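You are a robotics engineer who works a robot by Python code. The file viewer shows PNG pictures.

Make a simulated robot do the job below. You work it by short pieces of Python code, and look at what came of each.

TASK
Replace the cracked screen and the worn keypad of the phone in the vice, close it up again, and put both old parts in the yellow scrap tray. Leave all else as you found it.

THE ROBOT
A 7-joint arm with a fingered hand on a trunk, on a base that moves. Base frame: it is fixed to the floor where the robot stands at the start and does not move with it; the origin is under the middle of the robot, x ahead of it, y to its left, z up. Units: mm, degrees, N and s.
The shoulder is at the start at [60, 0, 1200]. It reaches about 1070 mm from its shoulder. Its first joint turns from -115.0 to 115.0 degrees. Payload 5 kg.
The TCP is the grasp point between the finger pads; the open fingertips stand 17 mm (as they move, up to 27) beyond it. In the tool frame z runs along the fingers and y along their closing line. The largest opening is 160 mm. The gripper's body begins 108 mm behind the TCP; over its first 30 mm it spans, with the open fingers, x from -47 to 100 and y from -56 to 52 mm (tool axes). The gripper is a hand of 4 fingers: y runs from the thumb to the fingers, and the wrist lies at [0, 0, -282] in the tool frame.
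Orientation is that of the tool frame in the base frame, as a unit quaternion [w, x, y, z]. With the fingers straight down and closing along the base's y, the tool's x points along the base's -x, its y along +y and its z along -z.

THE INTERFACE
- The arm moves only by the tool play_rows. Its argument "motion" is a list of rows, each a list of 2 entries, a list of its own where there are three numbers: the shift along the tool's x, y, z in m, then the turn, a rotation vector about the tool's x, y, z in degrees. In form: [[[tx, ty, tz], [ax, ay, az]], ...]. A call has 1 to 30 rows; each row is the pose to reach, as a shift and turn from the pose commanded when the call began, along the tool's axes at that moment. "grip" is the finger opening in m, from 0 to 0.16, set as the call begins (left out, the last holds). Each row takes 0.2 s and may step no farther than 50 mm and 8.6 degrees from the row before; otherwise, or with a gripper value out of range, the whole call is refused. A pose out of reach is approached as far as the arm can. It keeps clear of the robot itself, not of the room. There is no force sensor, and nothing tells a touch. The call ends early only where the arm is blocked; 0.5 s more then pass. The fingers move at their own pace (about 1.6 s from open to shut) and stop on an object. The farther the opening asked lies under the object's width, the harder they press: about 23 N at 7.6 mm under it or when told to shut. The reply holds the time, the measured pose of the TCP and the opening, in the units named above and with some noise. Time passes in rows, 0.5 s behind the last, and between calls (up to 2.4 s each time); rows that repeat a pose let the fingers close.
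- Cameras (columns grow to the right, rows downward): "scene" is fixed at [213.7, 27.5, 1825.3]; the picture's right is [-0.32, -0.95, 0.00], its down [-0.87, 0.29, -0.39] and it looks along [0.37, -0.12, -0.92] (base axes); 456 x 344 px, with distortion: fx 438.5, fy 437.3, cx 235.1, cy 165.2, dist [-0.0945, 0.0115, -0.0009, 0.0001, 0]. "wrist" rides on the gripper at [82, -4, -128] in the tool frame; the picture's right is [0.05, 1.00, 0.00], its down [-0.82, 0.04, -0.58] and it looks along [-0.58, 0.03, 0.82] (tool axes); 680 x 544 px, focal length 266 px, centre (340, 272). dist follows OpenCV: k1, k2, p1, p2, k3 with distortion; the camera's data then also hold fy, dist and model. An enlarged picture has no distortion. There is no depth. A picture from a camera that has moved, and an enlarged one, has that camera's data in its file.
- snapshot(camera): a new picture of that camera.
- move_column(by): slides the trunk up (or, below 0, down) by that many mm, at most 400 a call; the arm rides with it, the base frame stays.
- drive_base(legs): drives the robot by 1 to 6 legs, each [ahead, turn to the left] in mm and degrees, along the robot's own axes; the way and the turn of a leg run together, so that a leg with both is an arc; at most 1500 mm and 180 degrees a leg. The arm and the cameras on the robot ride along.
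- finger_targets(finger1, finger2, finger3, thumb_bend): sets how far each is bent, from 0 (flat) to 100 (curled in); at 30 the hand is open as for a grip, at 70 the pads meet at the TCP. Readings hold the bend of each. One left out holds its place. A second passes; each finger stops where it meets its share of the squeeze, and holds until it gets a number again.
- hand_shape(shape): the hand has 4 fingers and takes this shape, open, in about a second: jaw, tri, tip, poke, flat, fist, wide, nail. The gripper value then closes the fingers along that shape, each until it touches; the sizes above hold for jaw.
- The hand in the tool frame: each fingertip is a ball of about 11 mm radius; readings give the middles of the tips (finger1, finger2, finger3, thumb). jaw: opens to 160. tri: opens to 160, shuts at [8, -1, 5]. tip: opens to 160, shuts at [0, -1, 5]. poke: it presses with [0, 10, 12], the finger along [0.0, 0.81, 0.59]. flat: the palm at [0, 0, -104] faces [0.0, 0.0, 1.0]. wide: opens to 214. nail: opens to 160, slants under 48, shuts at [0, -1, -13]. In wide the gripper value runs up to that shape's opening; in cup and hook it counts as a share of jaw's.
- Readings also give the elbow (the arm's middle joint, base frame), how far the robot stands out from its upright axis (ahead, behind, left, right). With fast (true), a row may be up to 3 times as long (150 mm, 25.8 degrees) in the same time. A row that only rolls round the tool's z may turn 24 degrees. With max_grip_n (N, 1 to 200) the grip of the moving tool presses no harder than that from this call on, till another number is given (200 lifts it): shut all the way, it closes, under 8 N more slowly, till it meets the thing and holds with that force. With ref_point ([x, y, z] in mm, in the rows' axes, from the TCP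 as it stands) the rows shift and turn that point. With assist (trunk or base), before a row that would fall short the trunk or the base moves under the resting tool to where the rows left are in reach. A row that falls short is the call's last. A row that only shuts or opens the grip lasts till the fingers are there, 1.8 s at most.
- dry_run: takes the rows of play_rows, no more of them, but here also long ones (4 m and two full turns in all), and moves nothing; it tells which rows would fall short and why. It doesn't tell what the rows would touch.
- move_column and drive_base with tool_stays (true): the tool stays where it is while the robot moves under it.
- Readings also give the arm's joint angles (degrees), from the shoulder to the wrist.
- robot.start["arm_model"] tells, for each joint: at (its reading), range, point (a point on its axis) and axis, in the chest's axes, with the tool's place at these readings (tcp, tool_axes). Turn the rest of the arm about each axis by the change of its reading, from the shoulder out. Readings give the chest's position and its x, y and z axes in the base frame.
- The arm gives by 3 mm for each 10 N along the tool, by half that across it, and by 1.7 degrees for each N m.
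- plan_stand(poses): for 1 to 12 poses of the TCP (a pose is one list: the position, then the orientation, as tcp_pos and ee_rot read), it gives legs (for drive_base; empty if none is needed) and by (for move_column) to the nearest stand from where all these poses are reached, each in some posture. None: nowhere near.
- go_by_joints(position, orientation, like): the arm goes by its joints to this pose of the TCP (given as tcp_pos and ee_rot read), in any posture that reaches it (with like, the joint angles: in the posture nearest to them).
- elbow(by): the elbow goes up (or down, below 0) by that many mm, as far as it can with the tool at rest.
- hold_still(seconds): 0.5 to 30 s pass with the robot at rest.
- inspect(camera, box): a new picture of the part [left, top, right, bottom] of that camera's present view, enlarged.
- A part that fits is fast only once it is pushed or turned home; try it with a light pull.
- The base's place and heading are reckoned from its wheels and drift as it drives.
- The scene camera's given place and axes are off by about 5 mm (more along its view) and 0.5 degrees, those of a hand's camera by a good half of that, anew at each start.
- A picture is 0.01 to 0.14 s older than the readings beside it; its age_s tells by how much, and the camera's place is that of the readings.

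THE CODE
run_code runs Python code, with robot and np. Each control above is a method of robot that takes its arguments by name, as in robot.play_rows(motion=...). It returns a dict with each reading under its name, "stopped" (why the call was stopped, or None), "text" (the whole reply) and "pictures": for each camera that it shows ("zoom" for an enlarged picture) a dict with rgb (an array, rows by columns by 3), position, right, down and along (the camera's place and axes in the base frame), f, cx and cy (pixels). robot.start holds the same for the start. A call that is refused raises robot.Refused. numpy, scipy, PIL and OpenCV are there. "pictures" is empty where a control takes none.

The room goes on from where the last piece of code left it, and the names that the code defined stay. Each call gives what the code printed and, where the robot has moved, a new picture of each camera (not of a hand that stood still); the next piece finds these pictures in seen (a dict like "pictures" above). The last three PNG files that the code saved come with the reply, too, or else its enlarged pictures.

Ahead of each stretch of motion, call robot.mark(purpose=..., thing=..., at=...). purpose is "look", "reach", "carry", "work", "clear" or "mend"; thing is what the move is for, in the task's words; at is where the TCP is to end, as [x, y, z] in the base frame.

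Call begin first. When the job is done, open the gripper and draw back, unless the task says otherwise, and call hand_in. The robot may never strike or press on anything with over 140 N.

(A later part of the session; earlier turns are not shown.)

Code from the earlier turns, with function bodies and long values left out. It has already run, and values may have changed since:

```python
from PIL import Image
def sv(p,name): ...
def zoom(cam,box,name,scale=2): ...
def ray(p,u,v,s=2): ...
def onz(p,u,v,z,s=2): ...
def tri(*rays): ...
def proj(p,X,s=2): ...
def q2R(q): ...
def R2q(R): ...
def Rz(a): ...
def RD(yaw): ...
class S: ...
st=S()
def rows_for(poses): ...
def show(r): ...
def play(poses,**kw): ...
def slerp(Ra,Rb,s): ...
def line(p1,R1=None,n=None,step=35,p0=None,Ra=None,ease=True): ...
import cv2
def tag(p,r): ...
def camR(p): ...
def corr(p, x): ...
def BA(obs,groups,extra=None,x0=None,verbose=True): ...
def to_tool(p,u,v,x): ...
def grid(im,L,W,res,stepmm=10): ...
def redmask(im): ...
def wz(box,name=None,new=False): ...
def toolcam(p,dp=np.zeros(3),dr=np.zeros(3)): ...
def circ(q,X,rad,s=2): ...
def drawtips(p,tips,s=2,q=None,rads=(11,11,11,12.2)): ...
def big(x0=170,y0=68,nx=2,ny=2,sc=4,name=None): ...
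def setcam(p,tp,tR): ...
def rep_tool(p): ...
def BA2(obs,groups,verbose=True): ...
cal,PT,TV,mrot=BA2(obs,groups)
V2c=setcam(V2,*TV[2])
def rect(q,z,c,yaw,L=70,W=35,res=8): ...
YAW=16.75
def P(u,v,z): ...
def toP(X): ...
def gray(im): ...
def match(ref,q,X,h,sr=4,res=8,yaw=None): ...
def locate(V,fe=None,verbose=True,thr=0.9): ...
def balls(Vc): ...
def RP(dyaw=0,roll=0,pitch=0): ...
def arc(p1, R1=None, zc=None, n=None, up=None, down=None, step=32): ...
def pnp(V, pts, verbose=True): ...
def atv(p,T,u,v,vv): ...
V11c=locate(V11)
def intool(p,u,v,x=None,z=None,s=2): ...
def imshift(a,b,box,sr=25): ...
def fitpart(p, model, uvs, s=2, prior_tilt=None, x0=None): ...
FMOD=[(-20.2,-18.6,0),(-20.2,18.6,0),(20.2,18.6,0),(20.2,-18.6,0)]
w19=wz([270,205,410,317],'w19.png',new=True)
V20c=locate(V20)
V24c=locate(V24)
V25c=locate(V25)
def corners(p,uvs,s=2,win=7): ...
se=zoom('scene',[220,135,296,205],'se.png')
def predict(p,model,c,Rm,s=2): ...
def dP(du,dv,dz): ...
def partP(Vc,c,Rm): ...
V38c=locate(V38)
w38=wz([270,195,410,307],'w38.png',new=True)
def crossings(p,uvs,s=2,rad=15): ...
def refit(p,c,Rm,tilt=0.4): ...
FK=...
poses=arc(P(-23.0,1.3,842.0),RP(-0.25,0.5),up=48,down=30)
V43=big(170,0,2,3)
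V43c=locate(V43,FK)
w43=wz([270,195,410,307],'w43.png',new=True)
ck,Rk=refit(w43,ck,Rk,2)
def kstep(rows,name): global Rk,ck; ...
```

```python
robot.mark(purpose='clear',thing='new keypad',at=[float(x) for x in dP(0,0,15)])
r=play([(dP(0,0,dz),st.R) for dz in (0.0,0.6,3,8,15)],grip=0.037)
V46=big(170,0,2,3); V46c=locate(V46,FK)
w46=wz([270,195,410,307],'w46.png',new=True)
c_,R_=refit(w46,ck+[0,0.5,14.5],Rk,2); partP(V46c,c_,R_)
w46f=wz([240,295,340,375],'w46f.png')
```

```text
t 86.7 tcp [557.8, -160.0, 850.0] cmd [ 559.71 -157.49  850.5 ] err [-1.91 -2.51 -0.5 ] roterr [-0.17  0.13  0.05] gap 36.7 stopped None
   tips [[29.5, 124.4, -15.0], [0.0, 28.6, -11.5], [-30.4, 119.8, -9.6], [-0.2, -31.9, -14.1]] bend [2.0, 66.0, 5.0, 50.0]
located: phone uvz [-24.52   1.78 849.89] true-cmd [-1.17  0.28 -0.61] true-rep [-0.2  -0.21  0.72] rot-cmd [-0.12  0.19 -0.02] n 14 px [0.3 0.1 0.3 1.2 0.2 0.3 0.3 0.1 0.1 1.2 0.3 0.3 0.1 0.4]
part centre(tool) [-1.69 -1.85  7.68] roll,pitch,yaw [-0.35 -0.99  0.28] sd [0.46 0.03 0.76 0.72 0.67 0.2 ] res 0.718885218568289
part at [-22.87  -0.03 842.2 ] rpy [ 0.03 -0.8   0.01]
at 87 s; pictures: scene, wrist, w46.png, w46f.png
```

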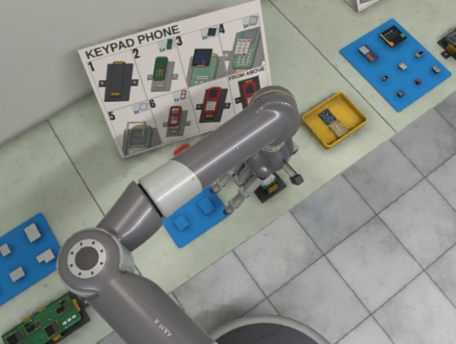

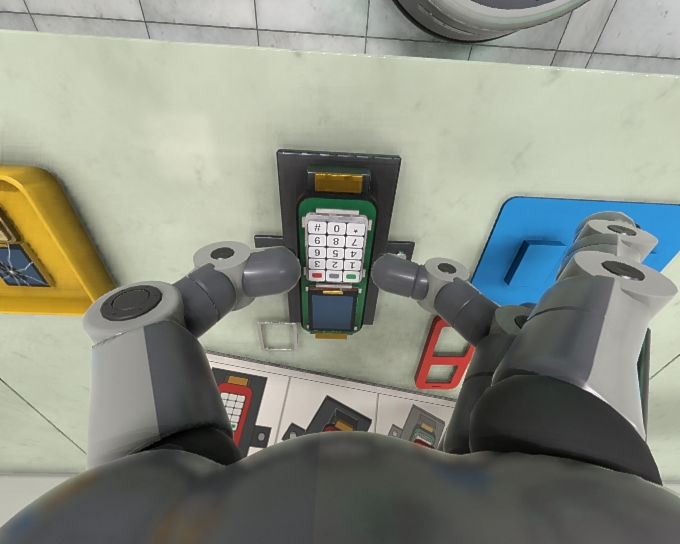

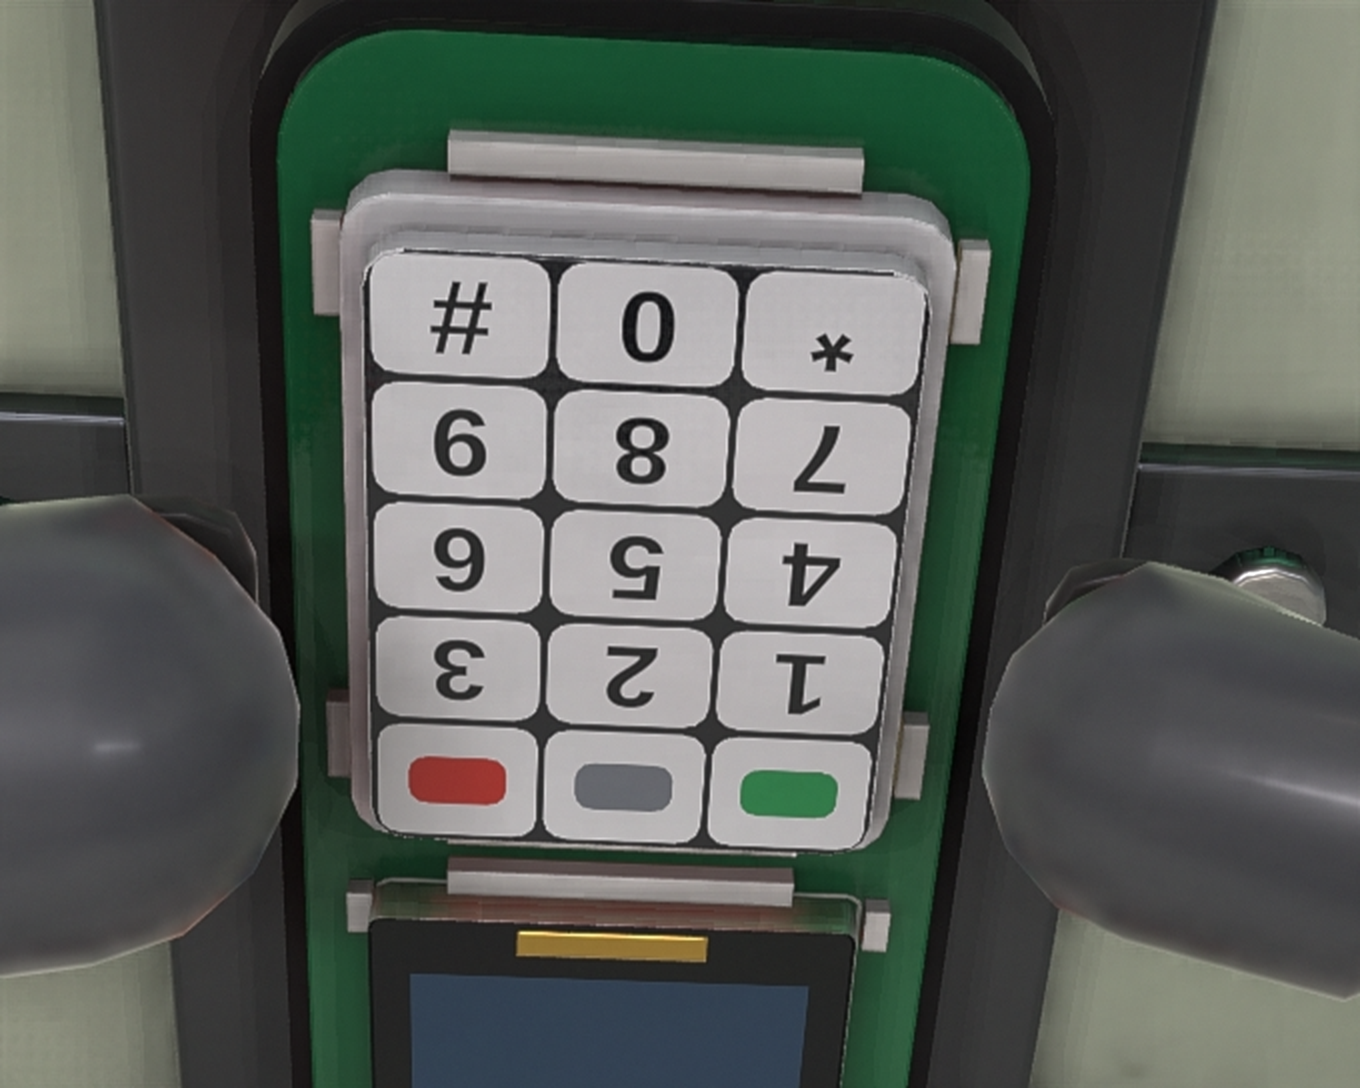

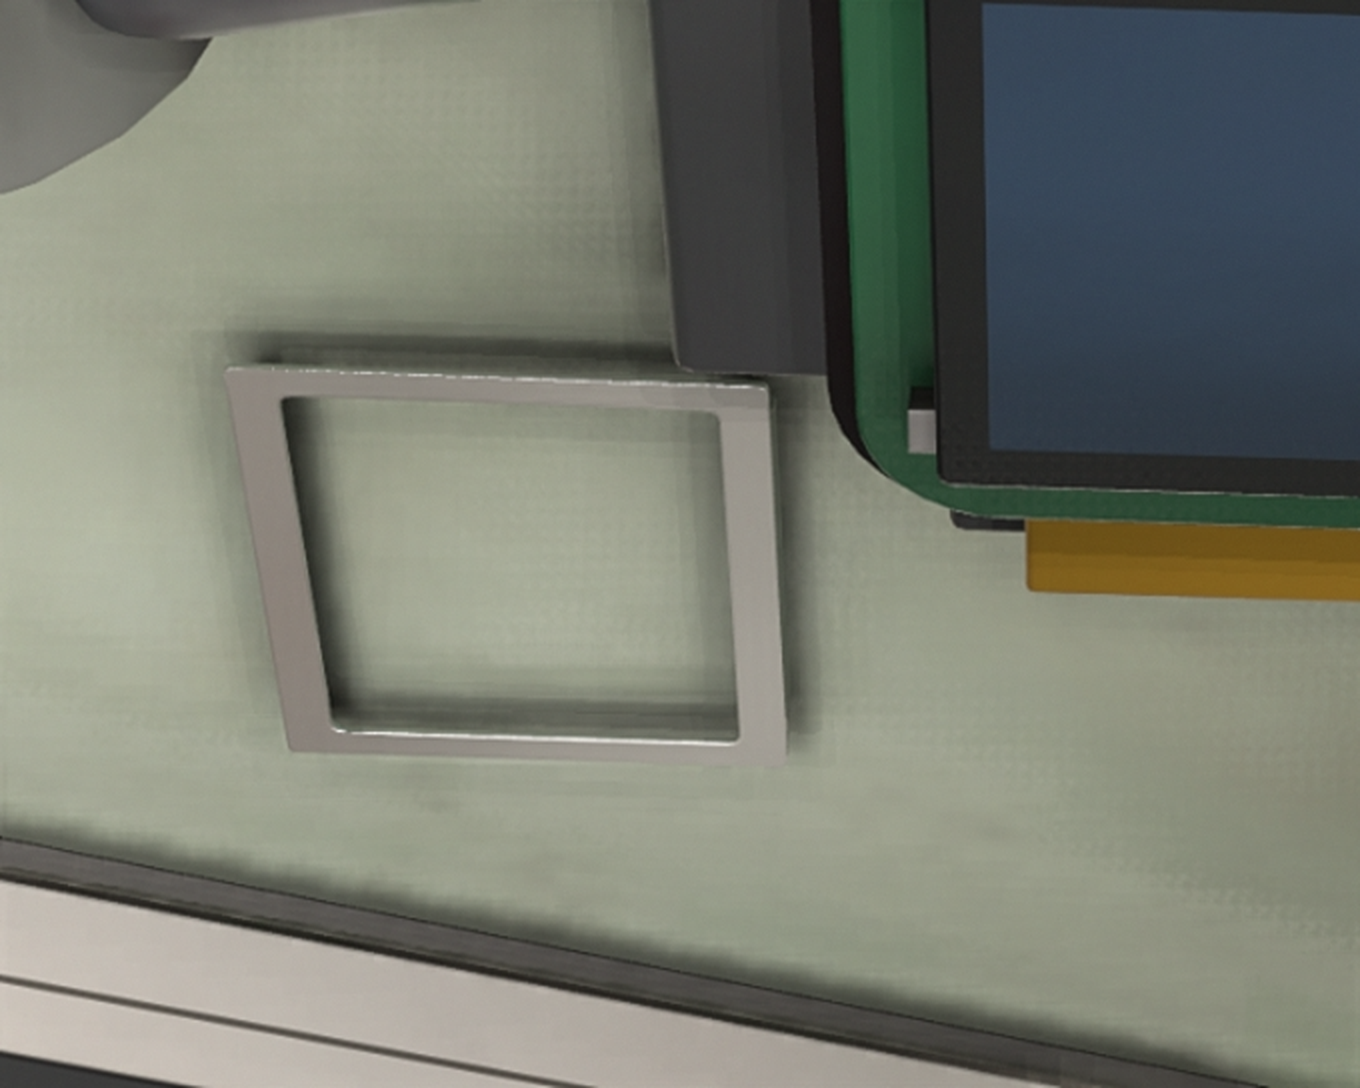

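```python
c_,R_=fitpart(w46f,FMOD,[(226,366),(770,386),(785,764),(291,750)],prior_tilt=0.5,x0=np.array([-120,-52,48,0,0,0.])); partP(V46c,c_,R_)
q46=setcam(w46f,V46c['tp'],V46c['tR'])
sce=corr(se|{'kind':'s'},cal)
print('tri corner',[ (toP(x[0]),x[1]) for x in [tri(ray(q46,770,386),ray(sce,376,84)),tri(ray(q46,226,366),ray(sce,485,12))]])
for z in (801,804): print(z,[toP(onz(q46,*uv,z)) for uv in [(226,366),(770,386),(785,764),(291,750)]])
```

```text
part centre(tool) [-125.16  -53.1    48.86] roll,pitch,yaw [-0.45 -0.37 -0.27] sd [0.56 0.15 0.49 0.22 0.21 0.15] res 1.480577400468178
part at [100.22 -51.59 800.27] rpy [-0.07 -0.18 -0.54]
tri corner [(array([ 76.41, -32.38, 803.98]), [0.3, 0.3]), (array([ 77.37, -69.09, 802.55]), [0.06, 0.06])]
801 [array([ 79.01, -69.74, 801.  ]), array([ 79.34, -32.59, 801.  ]), array([119.66, -33.17, 801.  ]), array([119.56, -70.07, 801.  ])]
804 [array([ 75.89, -68.6 , 804.  ]), array([ 76.22, -32.09, 804.  ]), array([115.85, -32.65, 804.  ]), array([115.75, -68.93, 804.  ])]
at 87 s; pictures: none, as the robot has not moved
```

```python
a=wz([275,315,315,357],None)
im=Image.fromarray(a['rgb']).resize((1360,1088),Image.LANCZOS); 
from PIL import ImageOps
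ImageOps.autocontrast(im,cutoff=1).save('fside.png')
b=zoom('scene',[116,118,160,152],'p5.png',3)
c=Image.fromarray(se['rgb']).crop((140,0,260,60)).resize((1200,600),Image.LANCZOS); c.save('fs2.png')
```

```text
at 87 s; pictures: fside.png, p5.png, fs2.png
```

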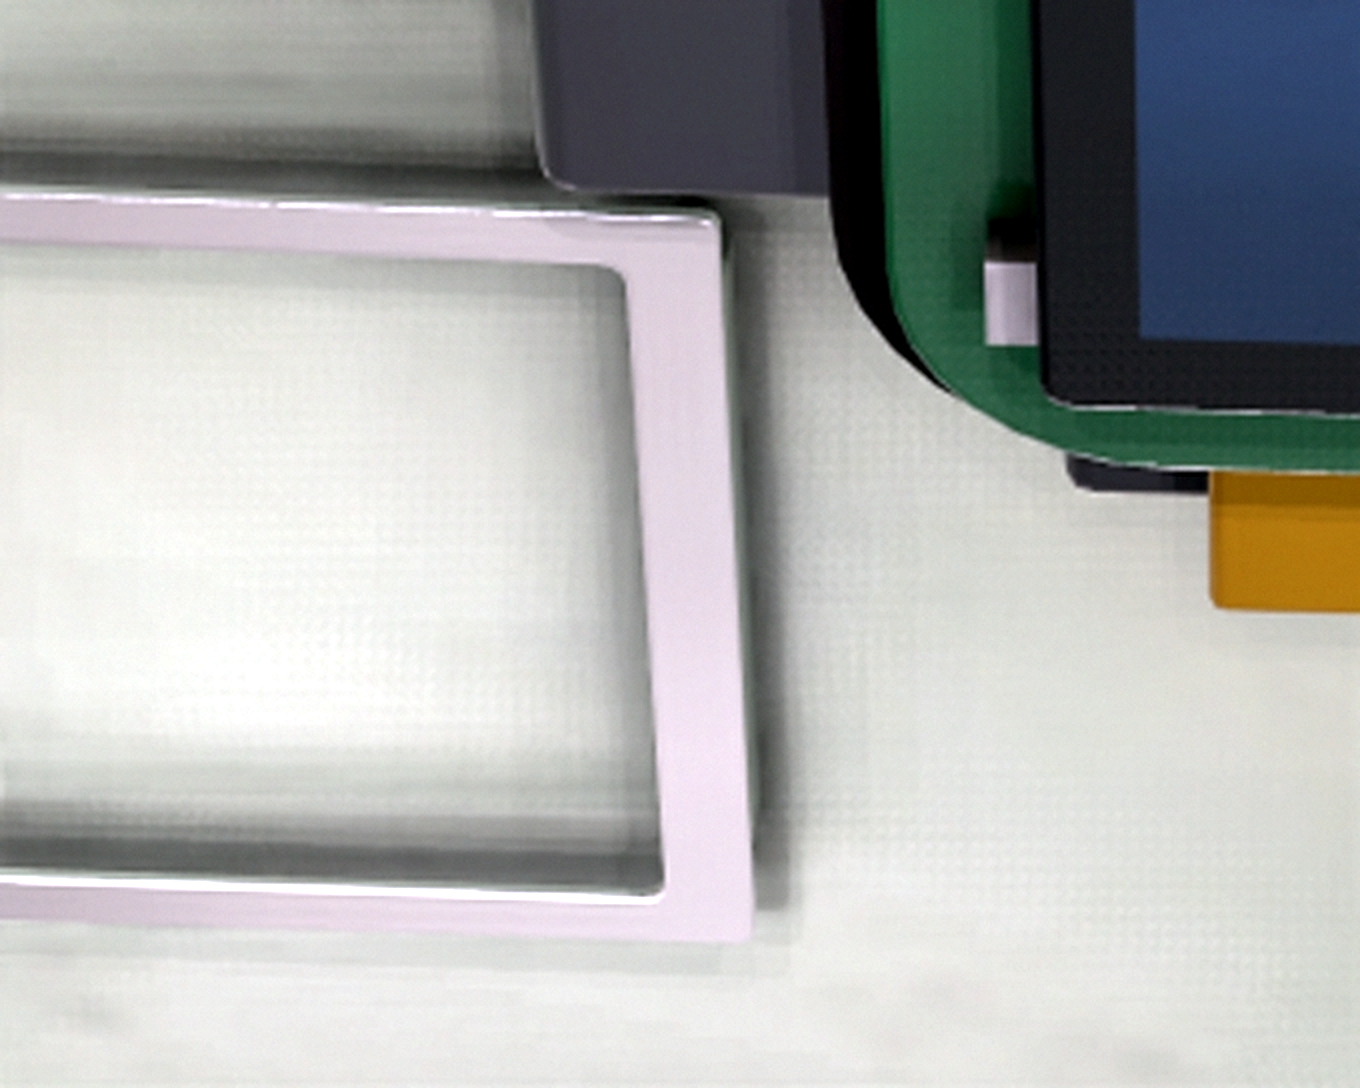

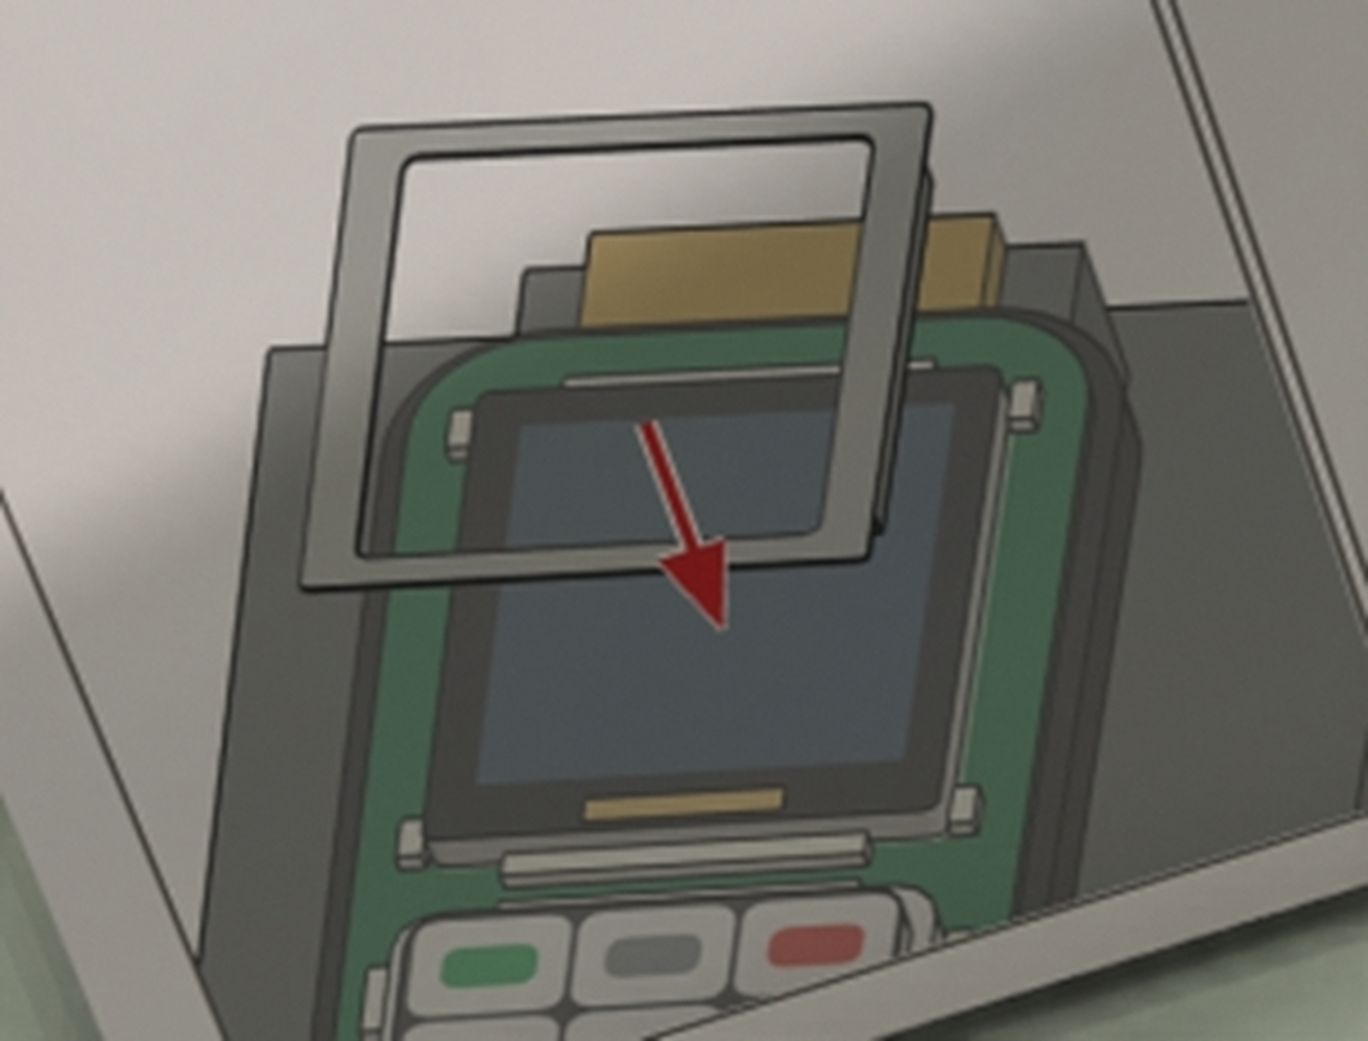

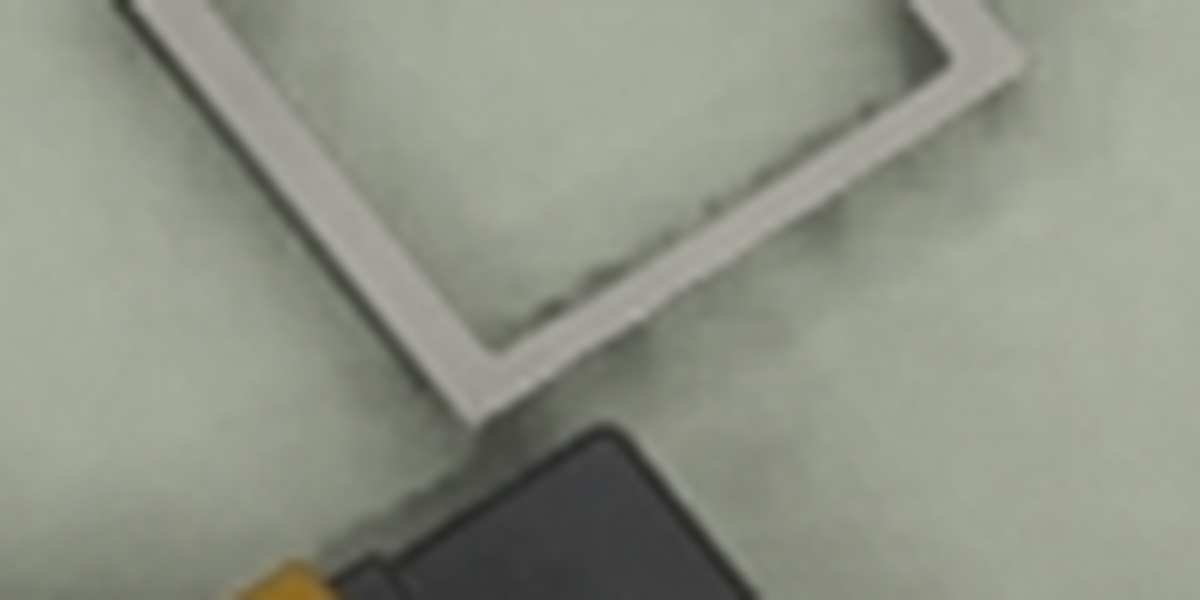

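```python
def hp(im):
    g=cv2.cvtColor(im,cv2.COLOR_RGB2GRAY).astype(np.float32); return cv2.GaussianBlur(g,(0,0),1.5)-cv2.GaussianBlur(g,(0,0),14)
def zscan(a,b,u,v,L,W,zs):
    sc_=[]
    for z in zs:
        A=hp(rect(a,z,P(u,v,0),YAW,L,W,4)); B=hp(rect(b,z,P(u,v,0),YAW,L,W,4)); sc_.append(cv2.matchTemplate(A,B,cv2.TM_CCOEFF_NORMED)[0,0])
    i=int(np.argmax(sc_)); return round(float(zs[i]),1),round(float(sc_[i]),2)
zs=np.arange(790,812,0.25)
for nm,(u,v,L,W) in {'bench behind':(118,8,14,22),'bench left':(-55,75,20,20),'bench right':(-50,-85,20,25),'frame far part':(108,-50,14,22),'ear L':(-6,52,9,11),'plate corner':(71,-37,4,4)}.items():
    print(nm,[zscan(a,b,u,v,L,W,zs) for a,b in ((V11c,V24c),(V38c,V46c),(V20c,V25c),(V2c,V46c))])
print('w19 fit gives', 'cmd z 811; rep', toP(rep_tool(w19)[0]))
q19=setcam(w19,*rep_tool(w19))
```

```text
bench behind [(794.5, 0.08), (791.8, 0.07), (800.8, 0.06), (805.2, -0.01)]
bench left [(811.8, -0.0), (795.5, -0.01), (790.8, 0.05), (801.2, 0.7)]
bench right [(790.0, -0.01), (811.8, -0.01), (811.5, 0.01), (794.8, 0.29)]
frame far part [(797.0, 0.03), (804.5, 0.83), (803.8, 0.88), (811.8, 0.36)]
ear L [(805.0, 0.77), (805.8, 0.81), (800.5, 0.64), (804.5, 0.85)]
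plate corner [(791.8, 0.55), (804.5, 0.74), (809.8, 0.53), (797.2, 0.99)]
w19 fit gives cmd z 811; rep [ 97.35 -50.39 812.43]
at 87 s; pictures: none, as the robot has not moved
```

```python
robot.mark(purpose='reach',thing='screen frame',at=[float(x) for x in P(97.5,-50.3,802)])
poses=arc(P(97.5,-50.3,813),RP(-0.4,2.0),up=20,down=75,n=10)
print([tuple(int(x) for x in toP(p)) for p,R in poses])
r=play(poses,grip=0.034)
V47=big(170,0,2,3); 
w47=wz([270,195,410,307],'w47.png',new=True)
w47s=wz([300,0,640,240],'w47s.png')
print(toP(rep_tool(w47)[0]))
```

```text
[(-21, 0, 854), (-11, -3, 861), (4, -10, 865), (25, -19, 867), (47, -29, 865), (69, -38, 858), (86, -45, 845), (95, -49, 830), (97, -50, 817), (97, -50, 812)]
t 89.2 tcp [693.3, -174.4, 811.9] cmd [ 690.36 -172.27  813.  ] err [ 2.94 -2.13 -1.1 ] roterr [-0.04  0.05  0.09] gap 34.2 stopped None
   tips [[29.5, 124.4, -15.0], [-0.2, 27.5, -11.4], [-30.0, 122.2, -13.2], [0.6, -29.6, -14.0]] bend [2.0, 67.0, 3.0, 52.0]
[ 98.78 -52.03 812.15]
at 89 s; pictures: scene, wrist, w47.png, w47s.png
```

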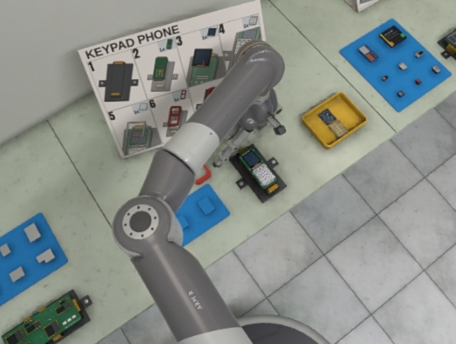

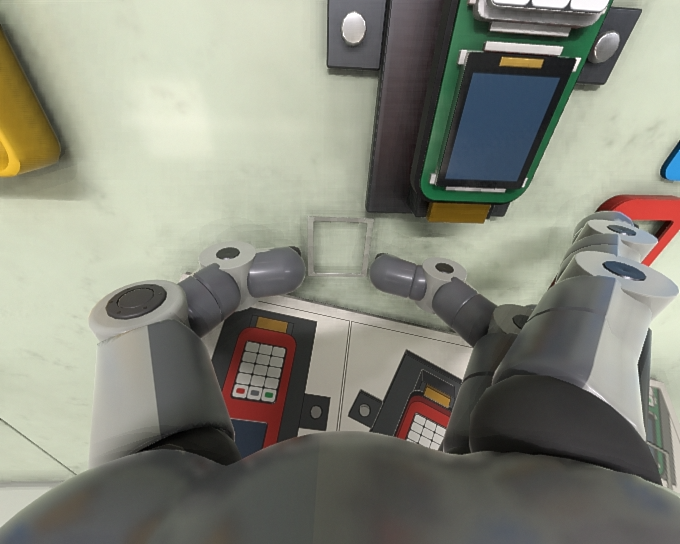

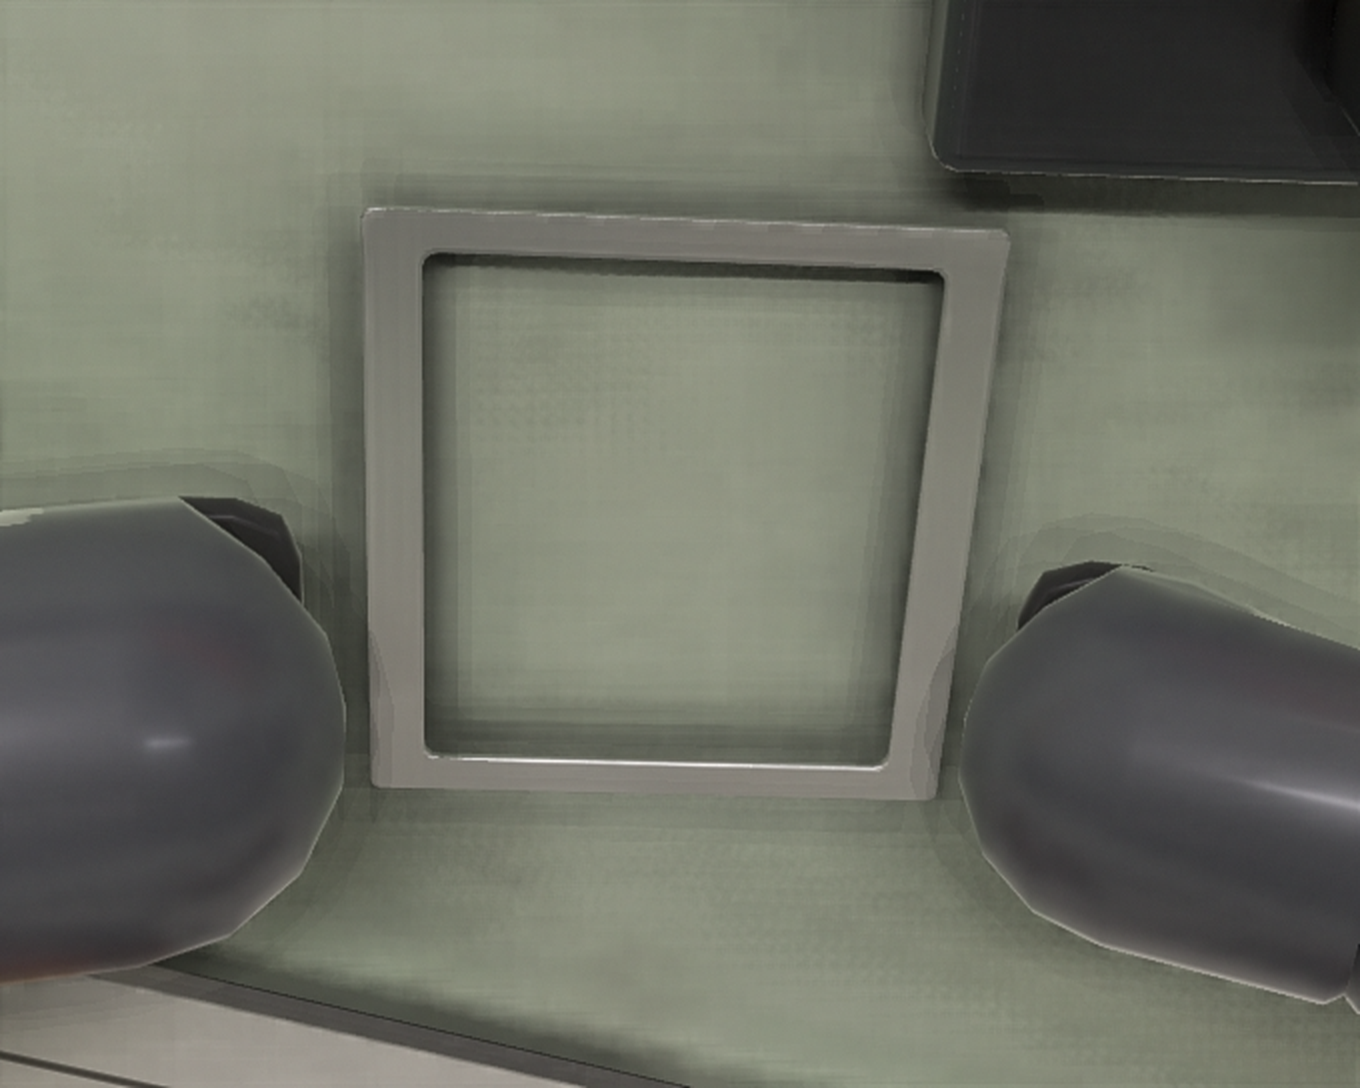

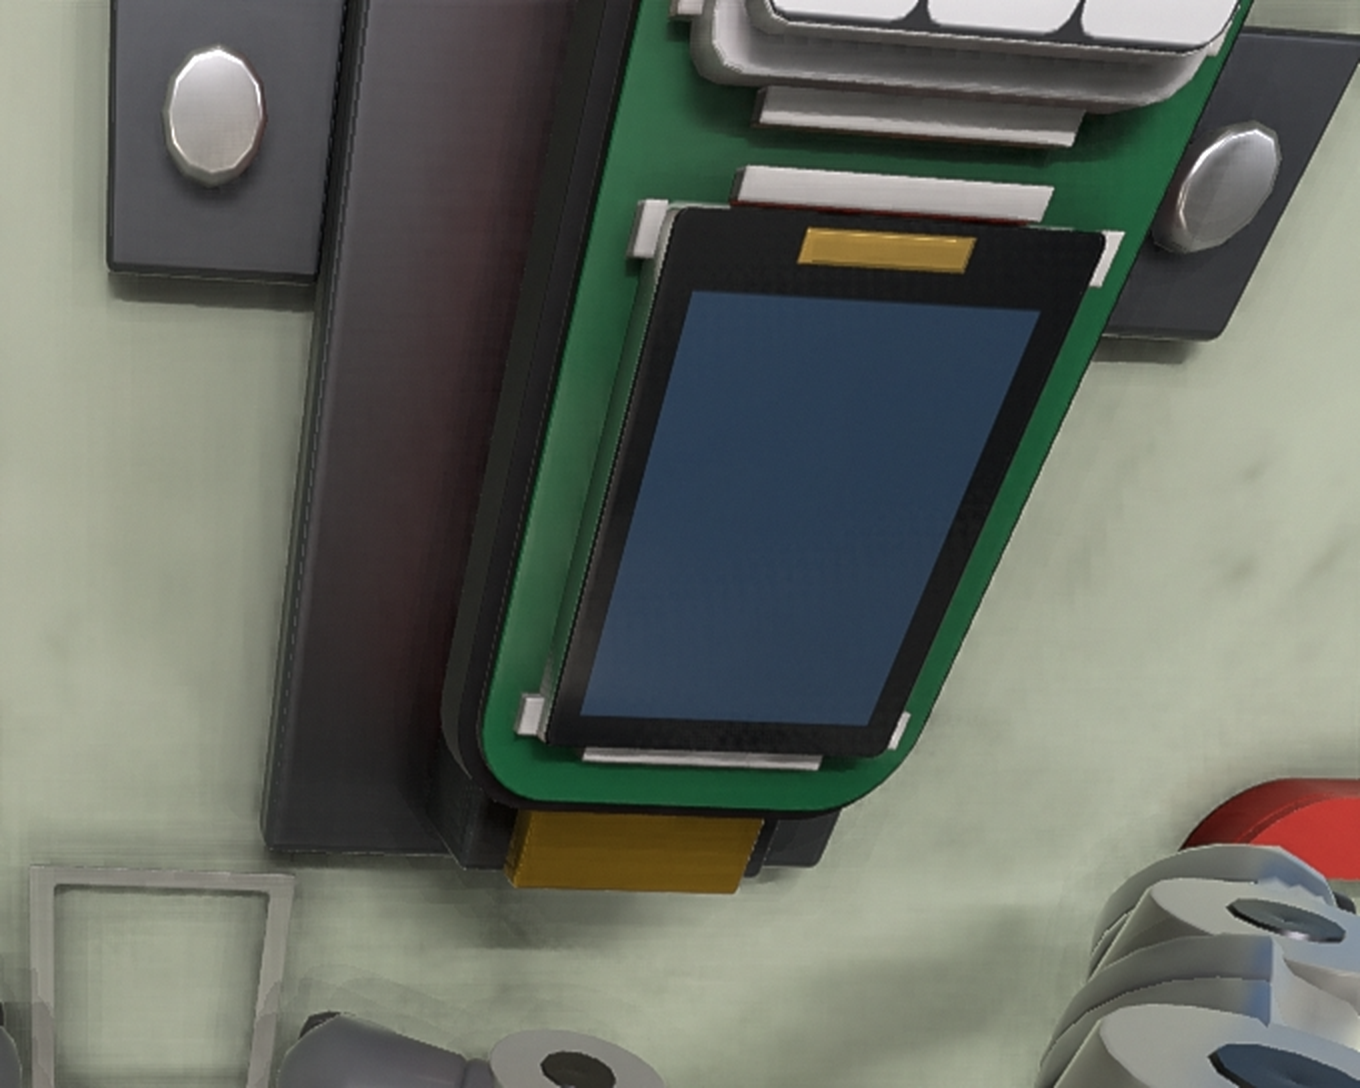

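```python
q38=setcam(w38,V38c['tp'],V38c['tR'])
SA=[onz(q38,*uv,837.7) for uv in [(425,307),(913,331),(863,780),(428,761)]]
pts=[(w47s,*uv,X) for uv,X in zip([(692,291),(1041,311),(867,725),(582,715)],SA)]+[(w47s,215,113,PT['sR']),(w47s,1231,185,PT['sL']),(w47,938,168,PT['pb'])]
T47=pnp(w47,pts); q47=setcam(w47,*T47); q47s=setcam(w47s,*T47)
f47=[(362,207),(1011,230),(936,799),(372,786)]; f46=[(226,366),(770,386),(785,764),(291,750)]
for a,b in zip(f47,f46):
    X,e=tri(ray(q47,*a),ray(q46,*b)); print(toP(X),e)
c_,R_=fitpart(w47,FMOD,f47,prior_tilt=5); partP({'tp':T47[0],'tR':T47[1]},c_,R_)
print('ear bottom edge', toP(onz(q47s,215,277,800)), 'ear top edge',toP(onz(q47s,215,270,803.7)))
```

```text
pnp [ 98.81 -51.3  810.9 ] true-cmd [ 1.31 -1.   -2.1 ] rot [-0.3 -0.3 -0.1] res [ 0.28 -1.67  3.34 -0.68  1.59  3.03 -3.99  1.73 -3.63  0.67 -3.    1.58  6.34 -5.6 ]
[ 76.95 -69.09 802.92] [0.1, 0.1]
[ 77.14 -32.42 802.94] [0.21, 0.21]
[116.86 -32.74 803.25] [0.06, 0.06]
[117.17 -69.42 802.84] [0.07, 0.07]
part centre(tool) [0.76 0.15 9.84] roll,pitch,yaw [-1.82 -0.58  0.21] sd [0.18 0.05 0.32 0.37 0.33 0.13] res 0.6089315648399065
part at [ 98.08 -50.86 801.07] rpy [-0.18 -0.74 -0.28]
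ear bottom edge [ 12.17 -48.66 800.  ] ear top edge [ 11.74 -48.96 803.7 ]
at 89 s; pictures: none, as the robot has not moved
```

```python
print(intool(w47,301,590,z=0.3),intool(w47,1018,622,z=0.3))
r=play(line(st.p+st.R@np.array([0.8,0.7,10.0]),RP(-0.3,2.0),n=4))
w48=wz([270,195,410,307],'w48.png',new=True)
print(imshift(w47,w48,(30,270,150,450)),imshift(w47,w48,(500,300,640,470)))
```

```text
[  0.85 -21.43   0.3 ] [ 0.96 20.58  0.3 ]
t 90.2 tcp [691.6, -173.4, 801.0] cmd [ 689.3  -171.49  803.03] err [ 2.3  -1.91 -2.03] roterr [-0.15  0.04 -0.01] gap 34.2 stopped None
   tips [[29.5, 124.4, -15.0], [-0.2, 27.5, -11.4], [-30.0, 122.2, -13.2], [0.6, -29.6, -14.0]] bend [2.0, 67.0, 3.0, 52.0]
(-0.0, -0.0, 0.98) (-0.3, 0.1, 0.97)
at 90 s; pictures: scene, wrist, w48.png
```

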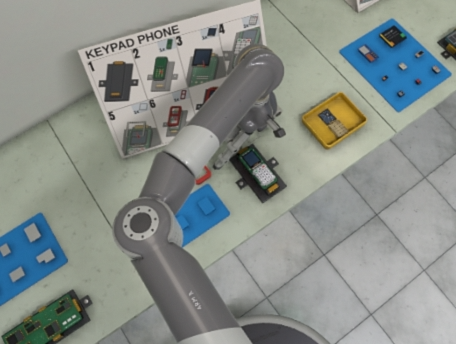

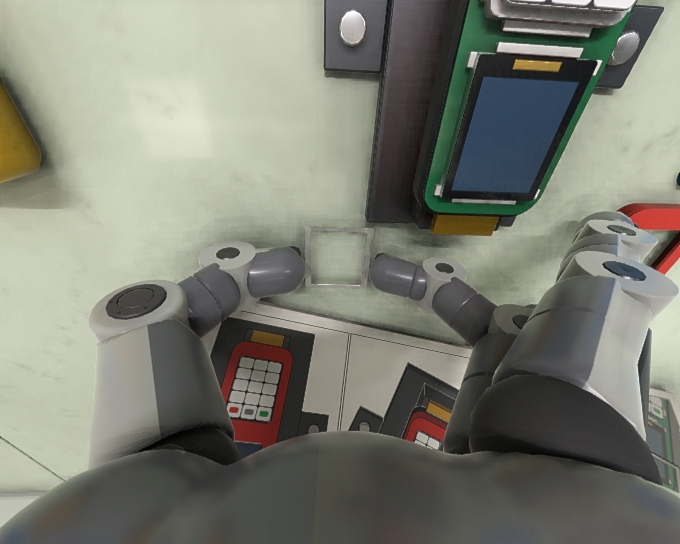

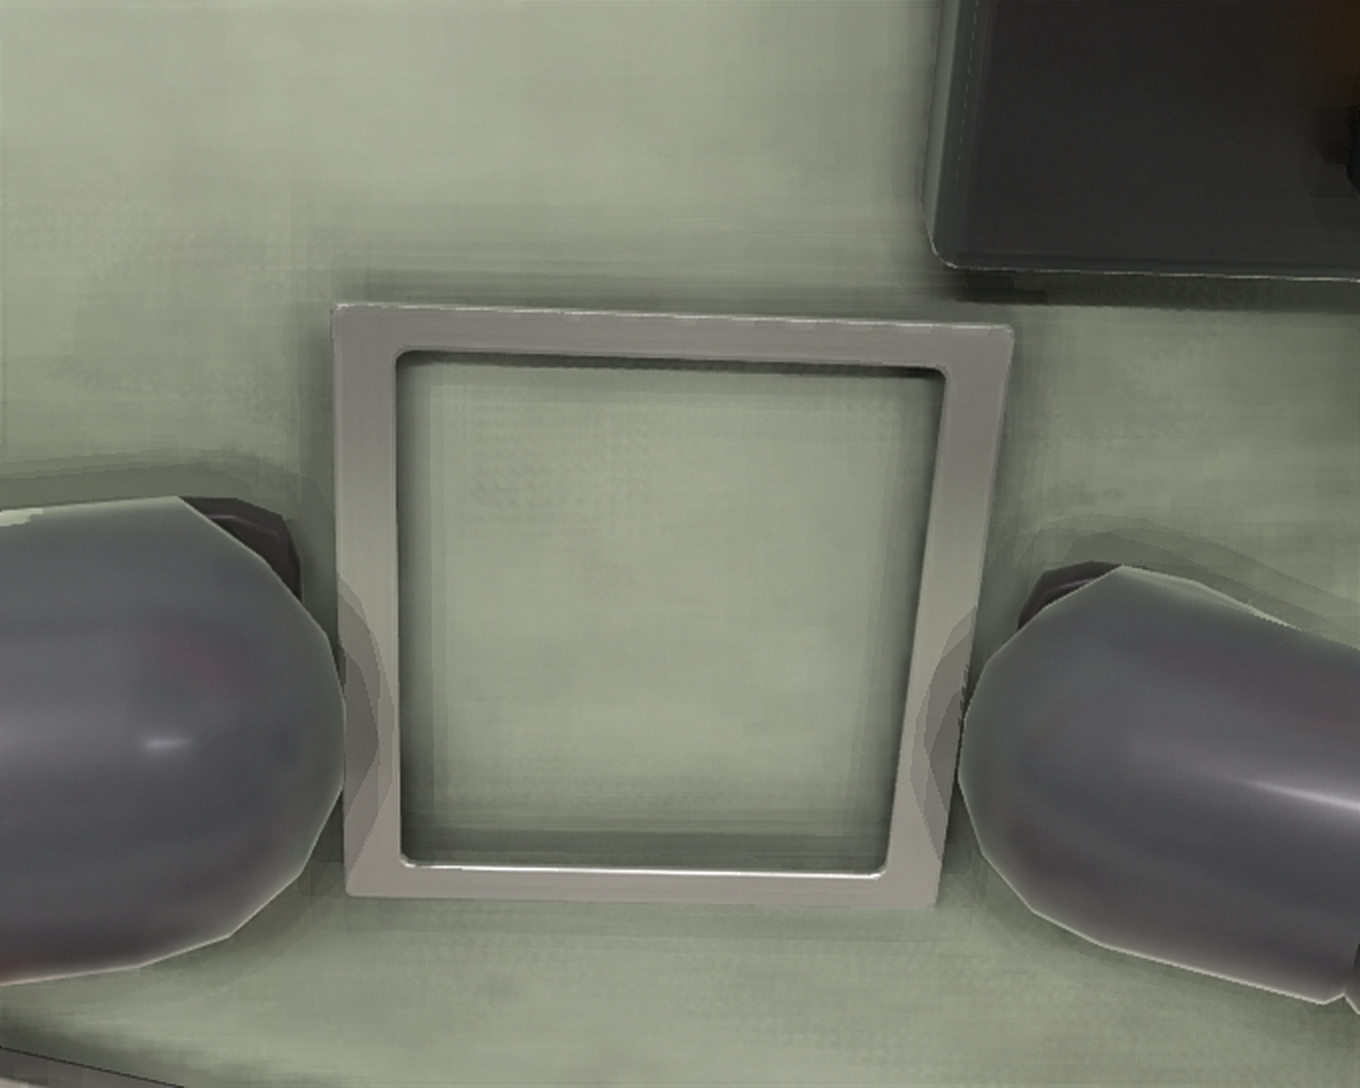

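```python
c_,R_=fitpart(w48,FMOD,[(331,302),(1016,325),(935,907),(347,896)],prior_tilt=5)
d=np.array([c_[0]+0.2,c_[1]+0.5,min(c_[2]+2.7,3.2)]); print(d)
r=play(line(st.p+st.R@d,n=2,ease=False))
w49=wz([270,195,410,307],'w49.png',new=True)
print(imshift(w47,w49,(30,270,150,450)),imshift(w47,w49,(500,300,640,470)))
```

```text
part centre(tool) [-0.43 -0.51 -0.19] roll,pitch,yaw [-1.99 -0.68  0.17] sd [0.17 0.04 0.28 0.33 0.3  0.12] res 0.5440847633718704
[-0.23 -0.01  2.51]
t 91.0 tcp [691.4, -173.9, 798.2] cmd [ 689.49 -171.35  800.52] err [ 1.91 -2.55 -2.32] roterr [-0.15  0.04 -0.01] gap 34.2 stopped None
   tips [[29.5, 124.4, -15.0], [-0.2, 27.5, -11.4], [-30.0, 122.2, -13.2], [0.6, -29.6, -14.0]] bend [2.0, 67.0, 3.0, 52.0]
(2.8, 1.6, 0.96) (-0.4, 0.3, 0.95)
at 91 s; pictures: scene, wrist, w49.png
```

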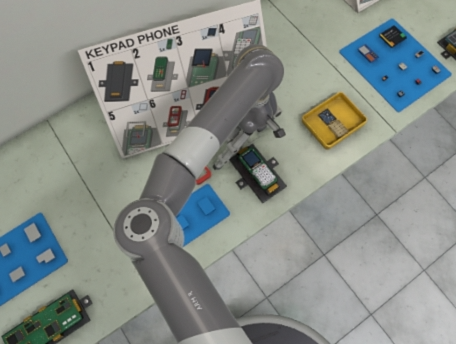

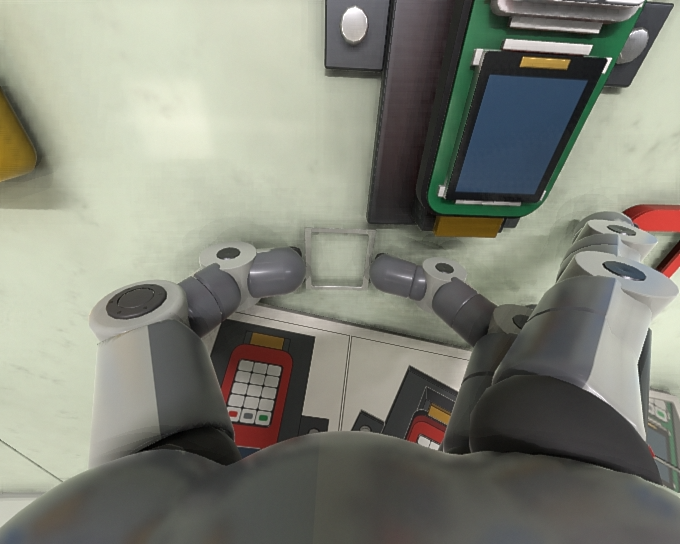

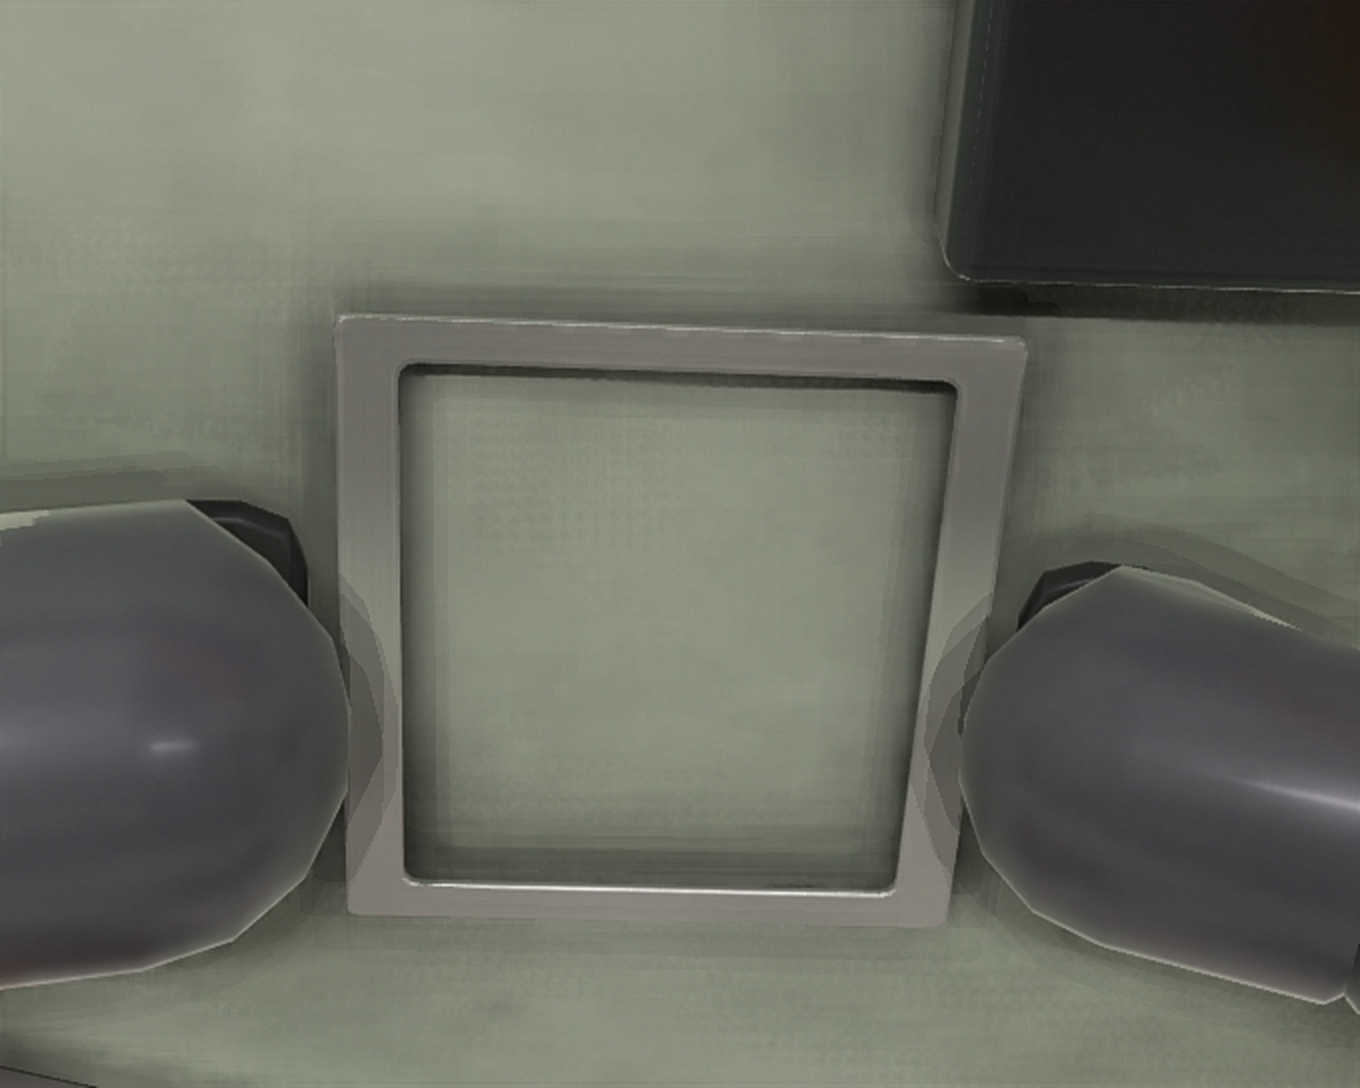

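```python
fitpart(w49,FMOD,[(335,315),(1028,338),(946,927),(348,914)],prior_tilt=5)
r=play([(st.p+st.R@np.array([0,0.3,-0.1]),st.R)]*3,grip=0.0235,max_grip_n=7.5)
w50=wz([270,195,410,307],'w50.png',new=True)
robot.mark(purpose='carry',thing='screen frame',at=[float(x) for x in P(27.3,0.5,835.5)])
r=play([(st.p+[0,0,dz],st.R) for dz in (1.5,5,10,16)])
w51=wz([270,195,410,307],'w51.png',new=True)
```

```text
part centre(tool) [-0.12 -0.12 -2.4 ] roll,pitch,yaw [-1.85 -0.85  0.14] sd [0.17 0.04 0.28 0.32 0.29 0.12] res 0.9092736137054089
t 92.5 tcp [691.4, -172.3, 800.5] cmd [ 689.41 -171.07  800.64] err [ 1.99 -1.23 -0.14] roterr [0.77 0.05 0.  ] gap 27.9 stopped None
   tips [[30.3, 108.7, -3.1], [-0.3, 25.5, -12.3], [-30.4, 109.8, -2.9], [-0.2, -27.2, -13.5]] bend [16.0, 68.0, 13.0, 53.0]
t 93.8 tcp [690.3, -172.3, 816.1] cmd [ 689.41 -171.07  816.64] err [ 0.89 -1.23 -0.54] roterr [-0.14 -0.08 -0.01] gap 27.9 stopped None
   tips [[30.2, 97.2, 4.3], [-0.3, 25.5, -12.3], [-29.6, 107.5, -0.7], [-0.2, -27.2, -13.5]] bend [26.0, 68.0, 15.0, 53.0]
at 94 s; pictures: scene, wrist, w50.png, w51.png
```

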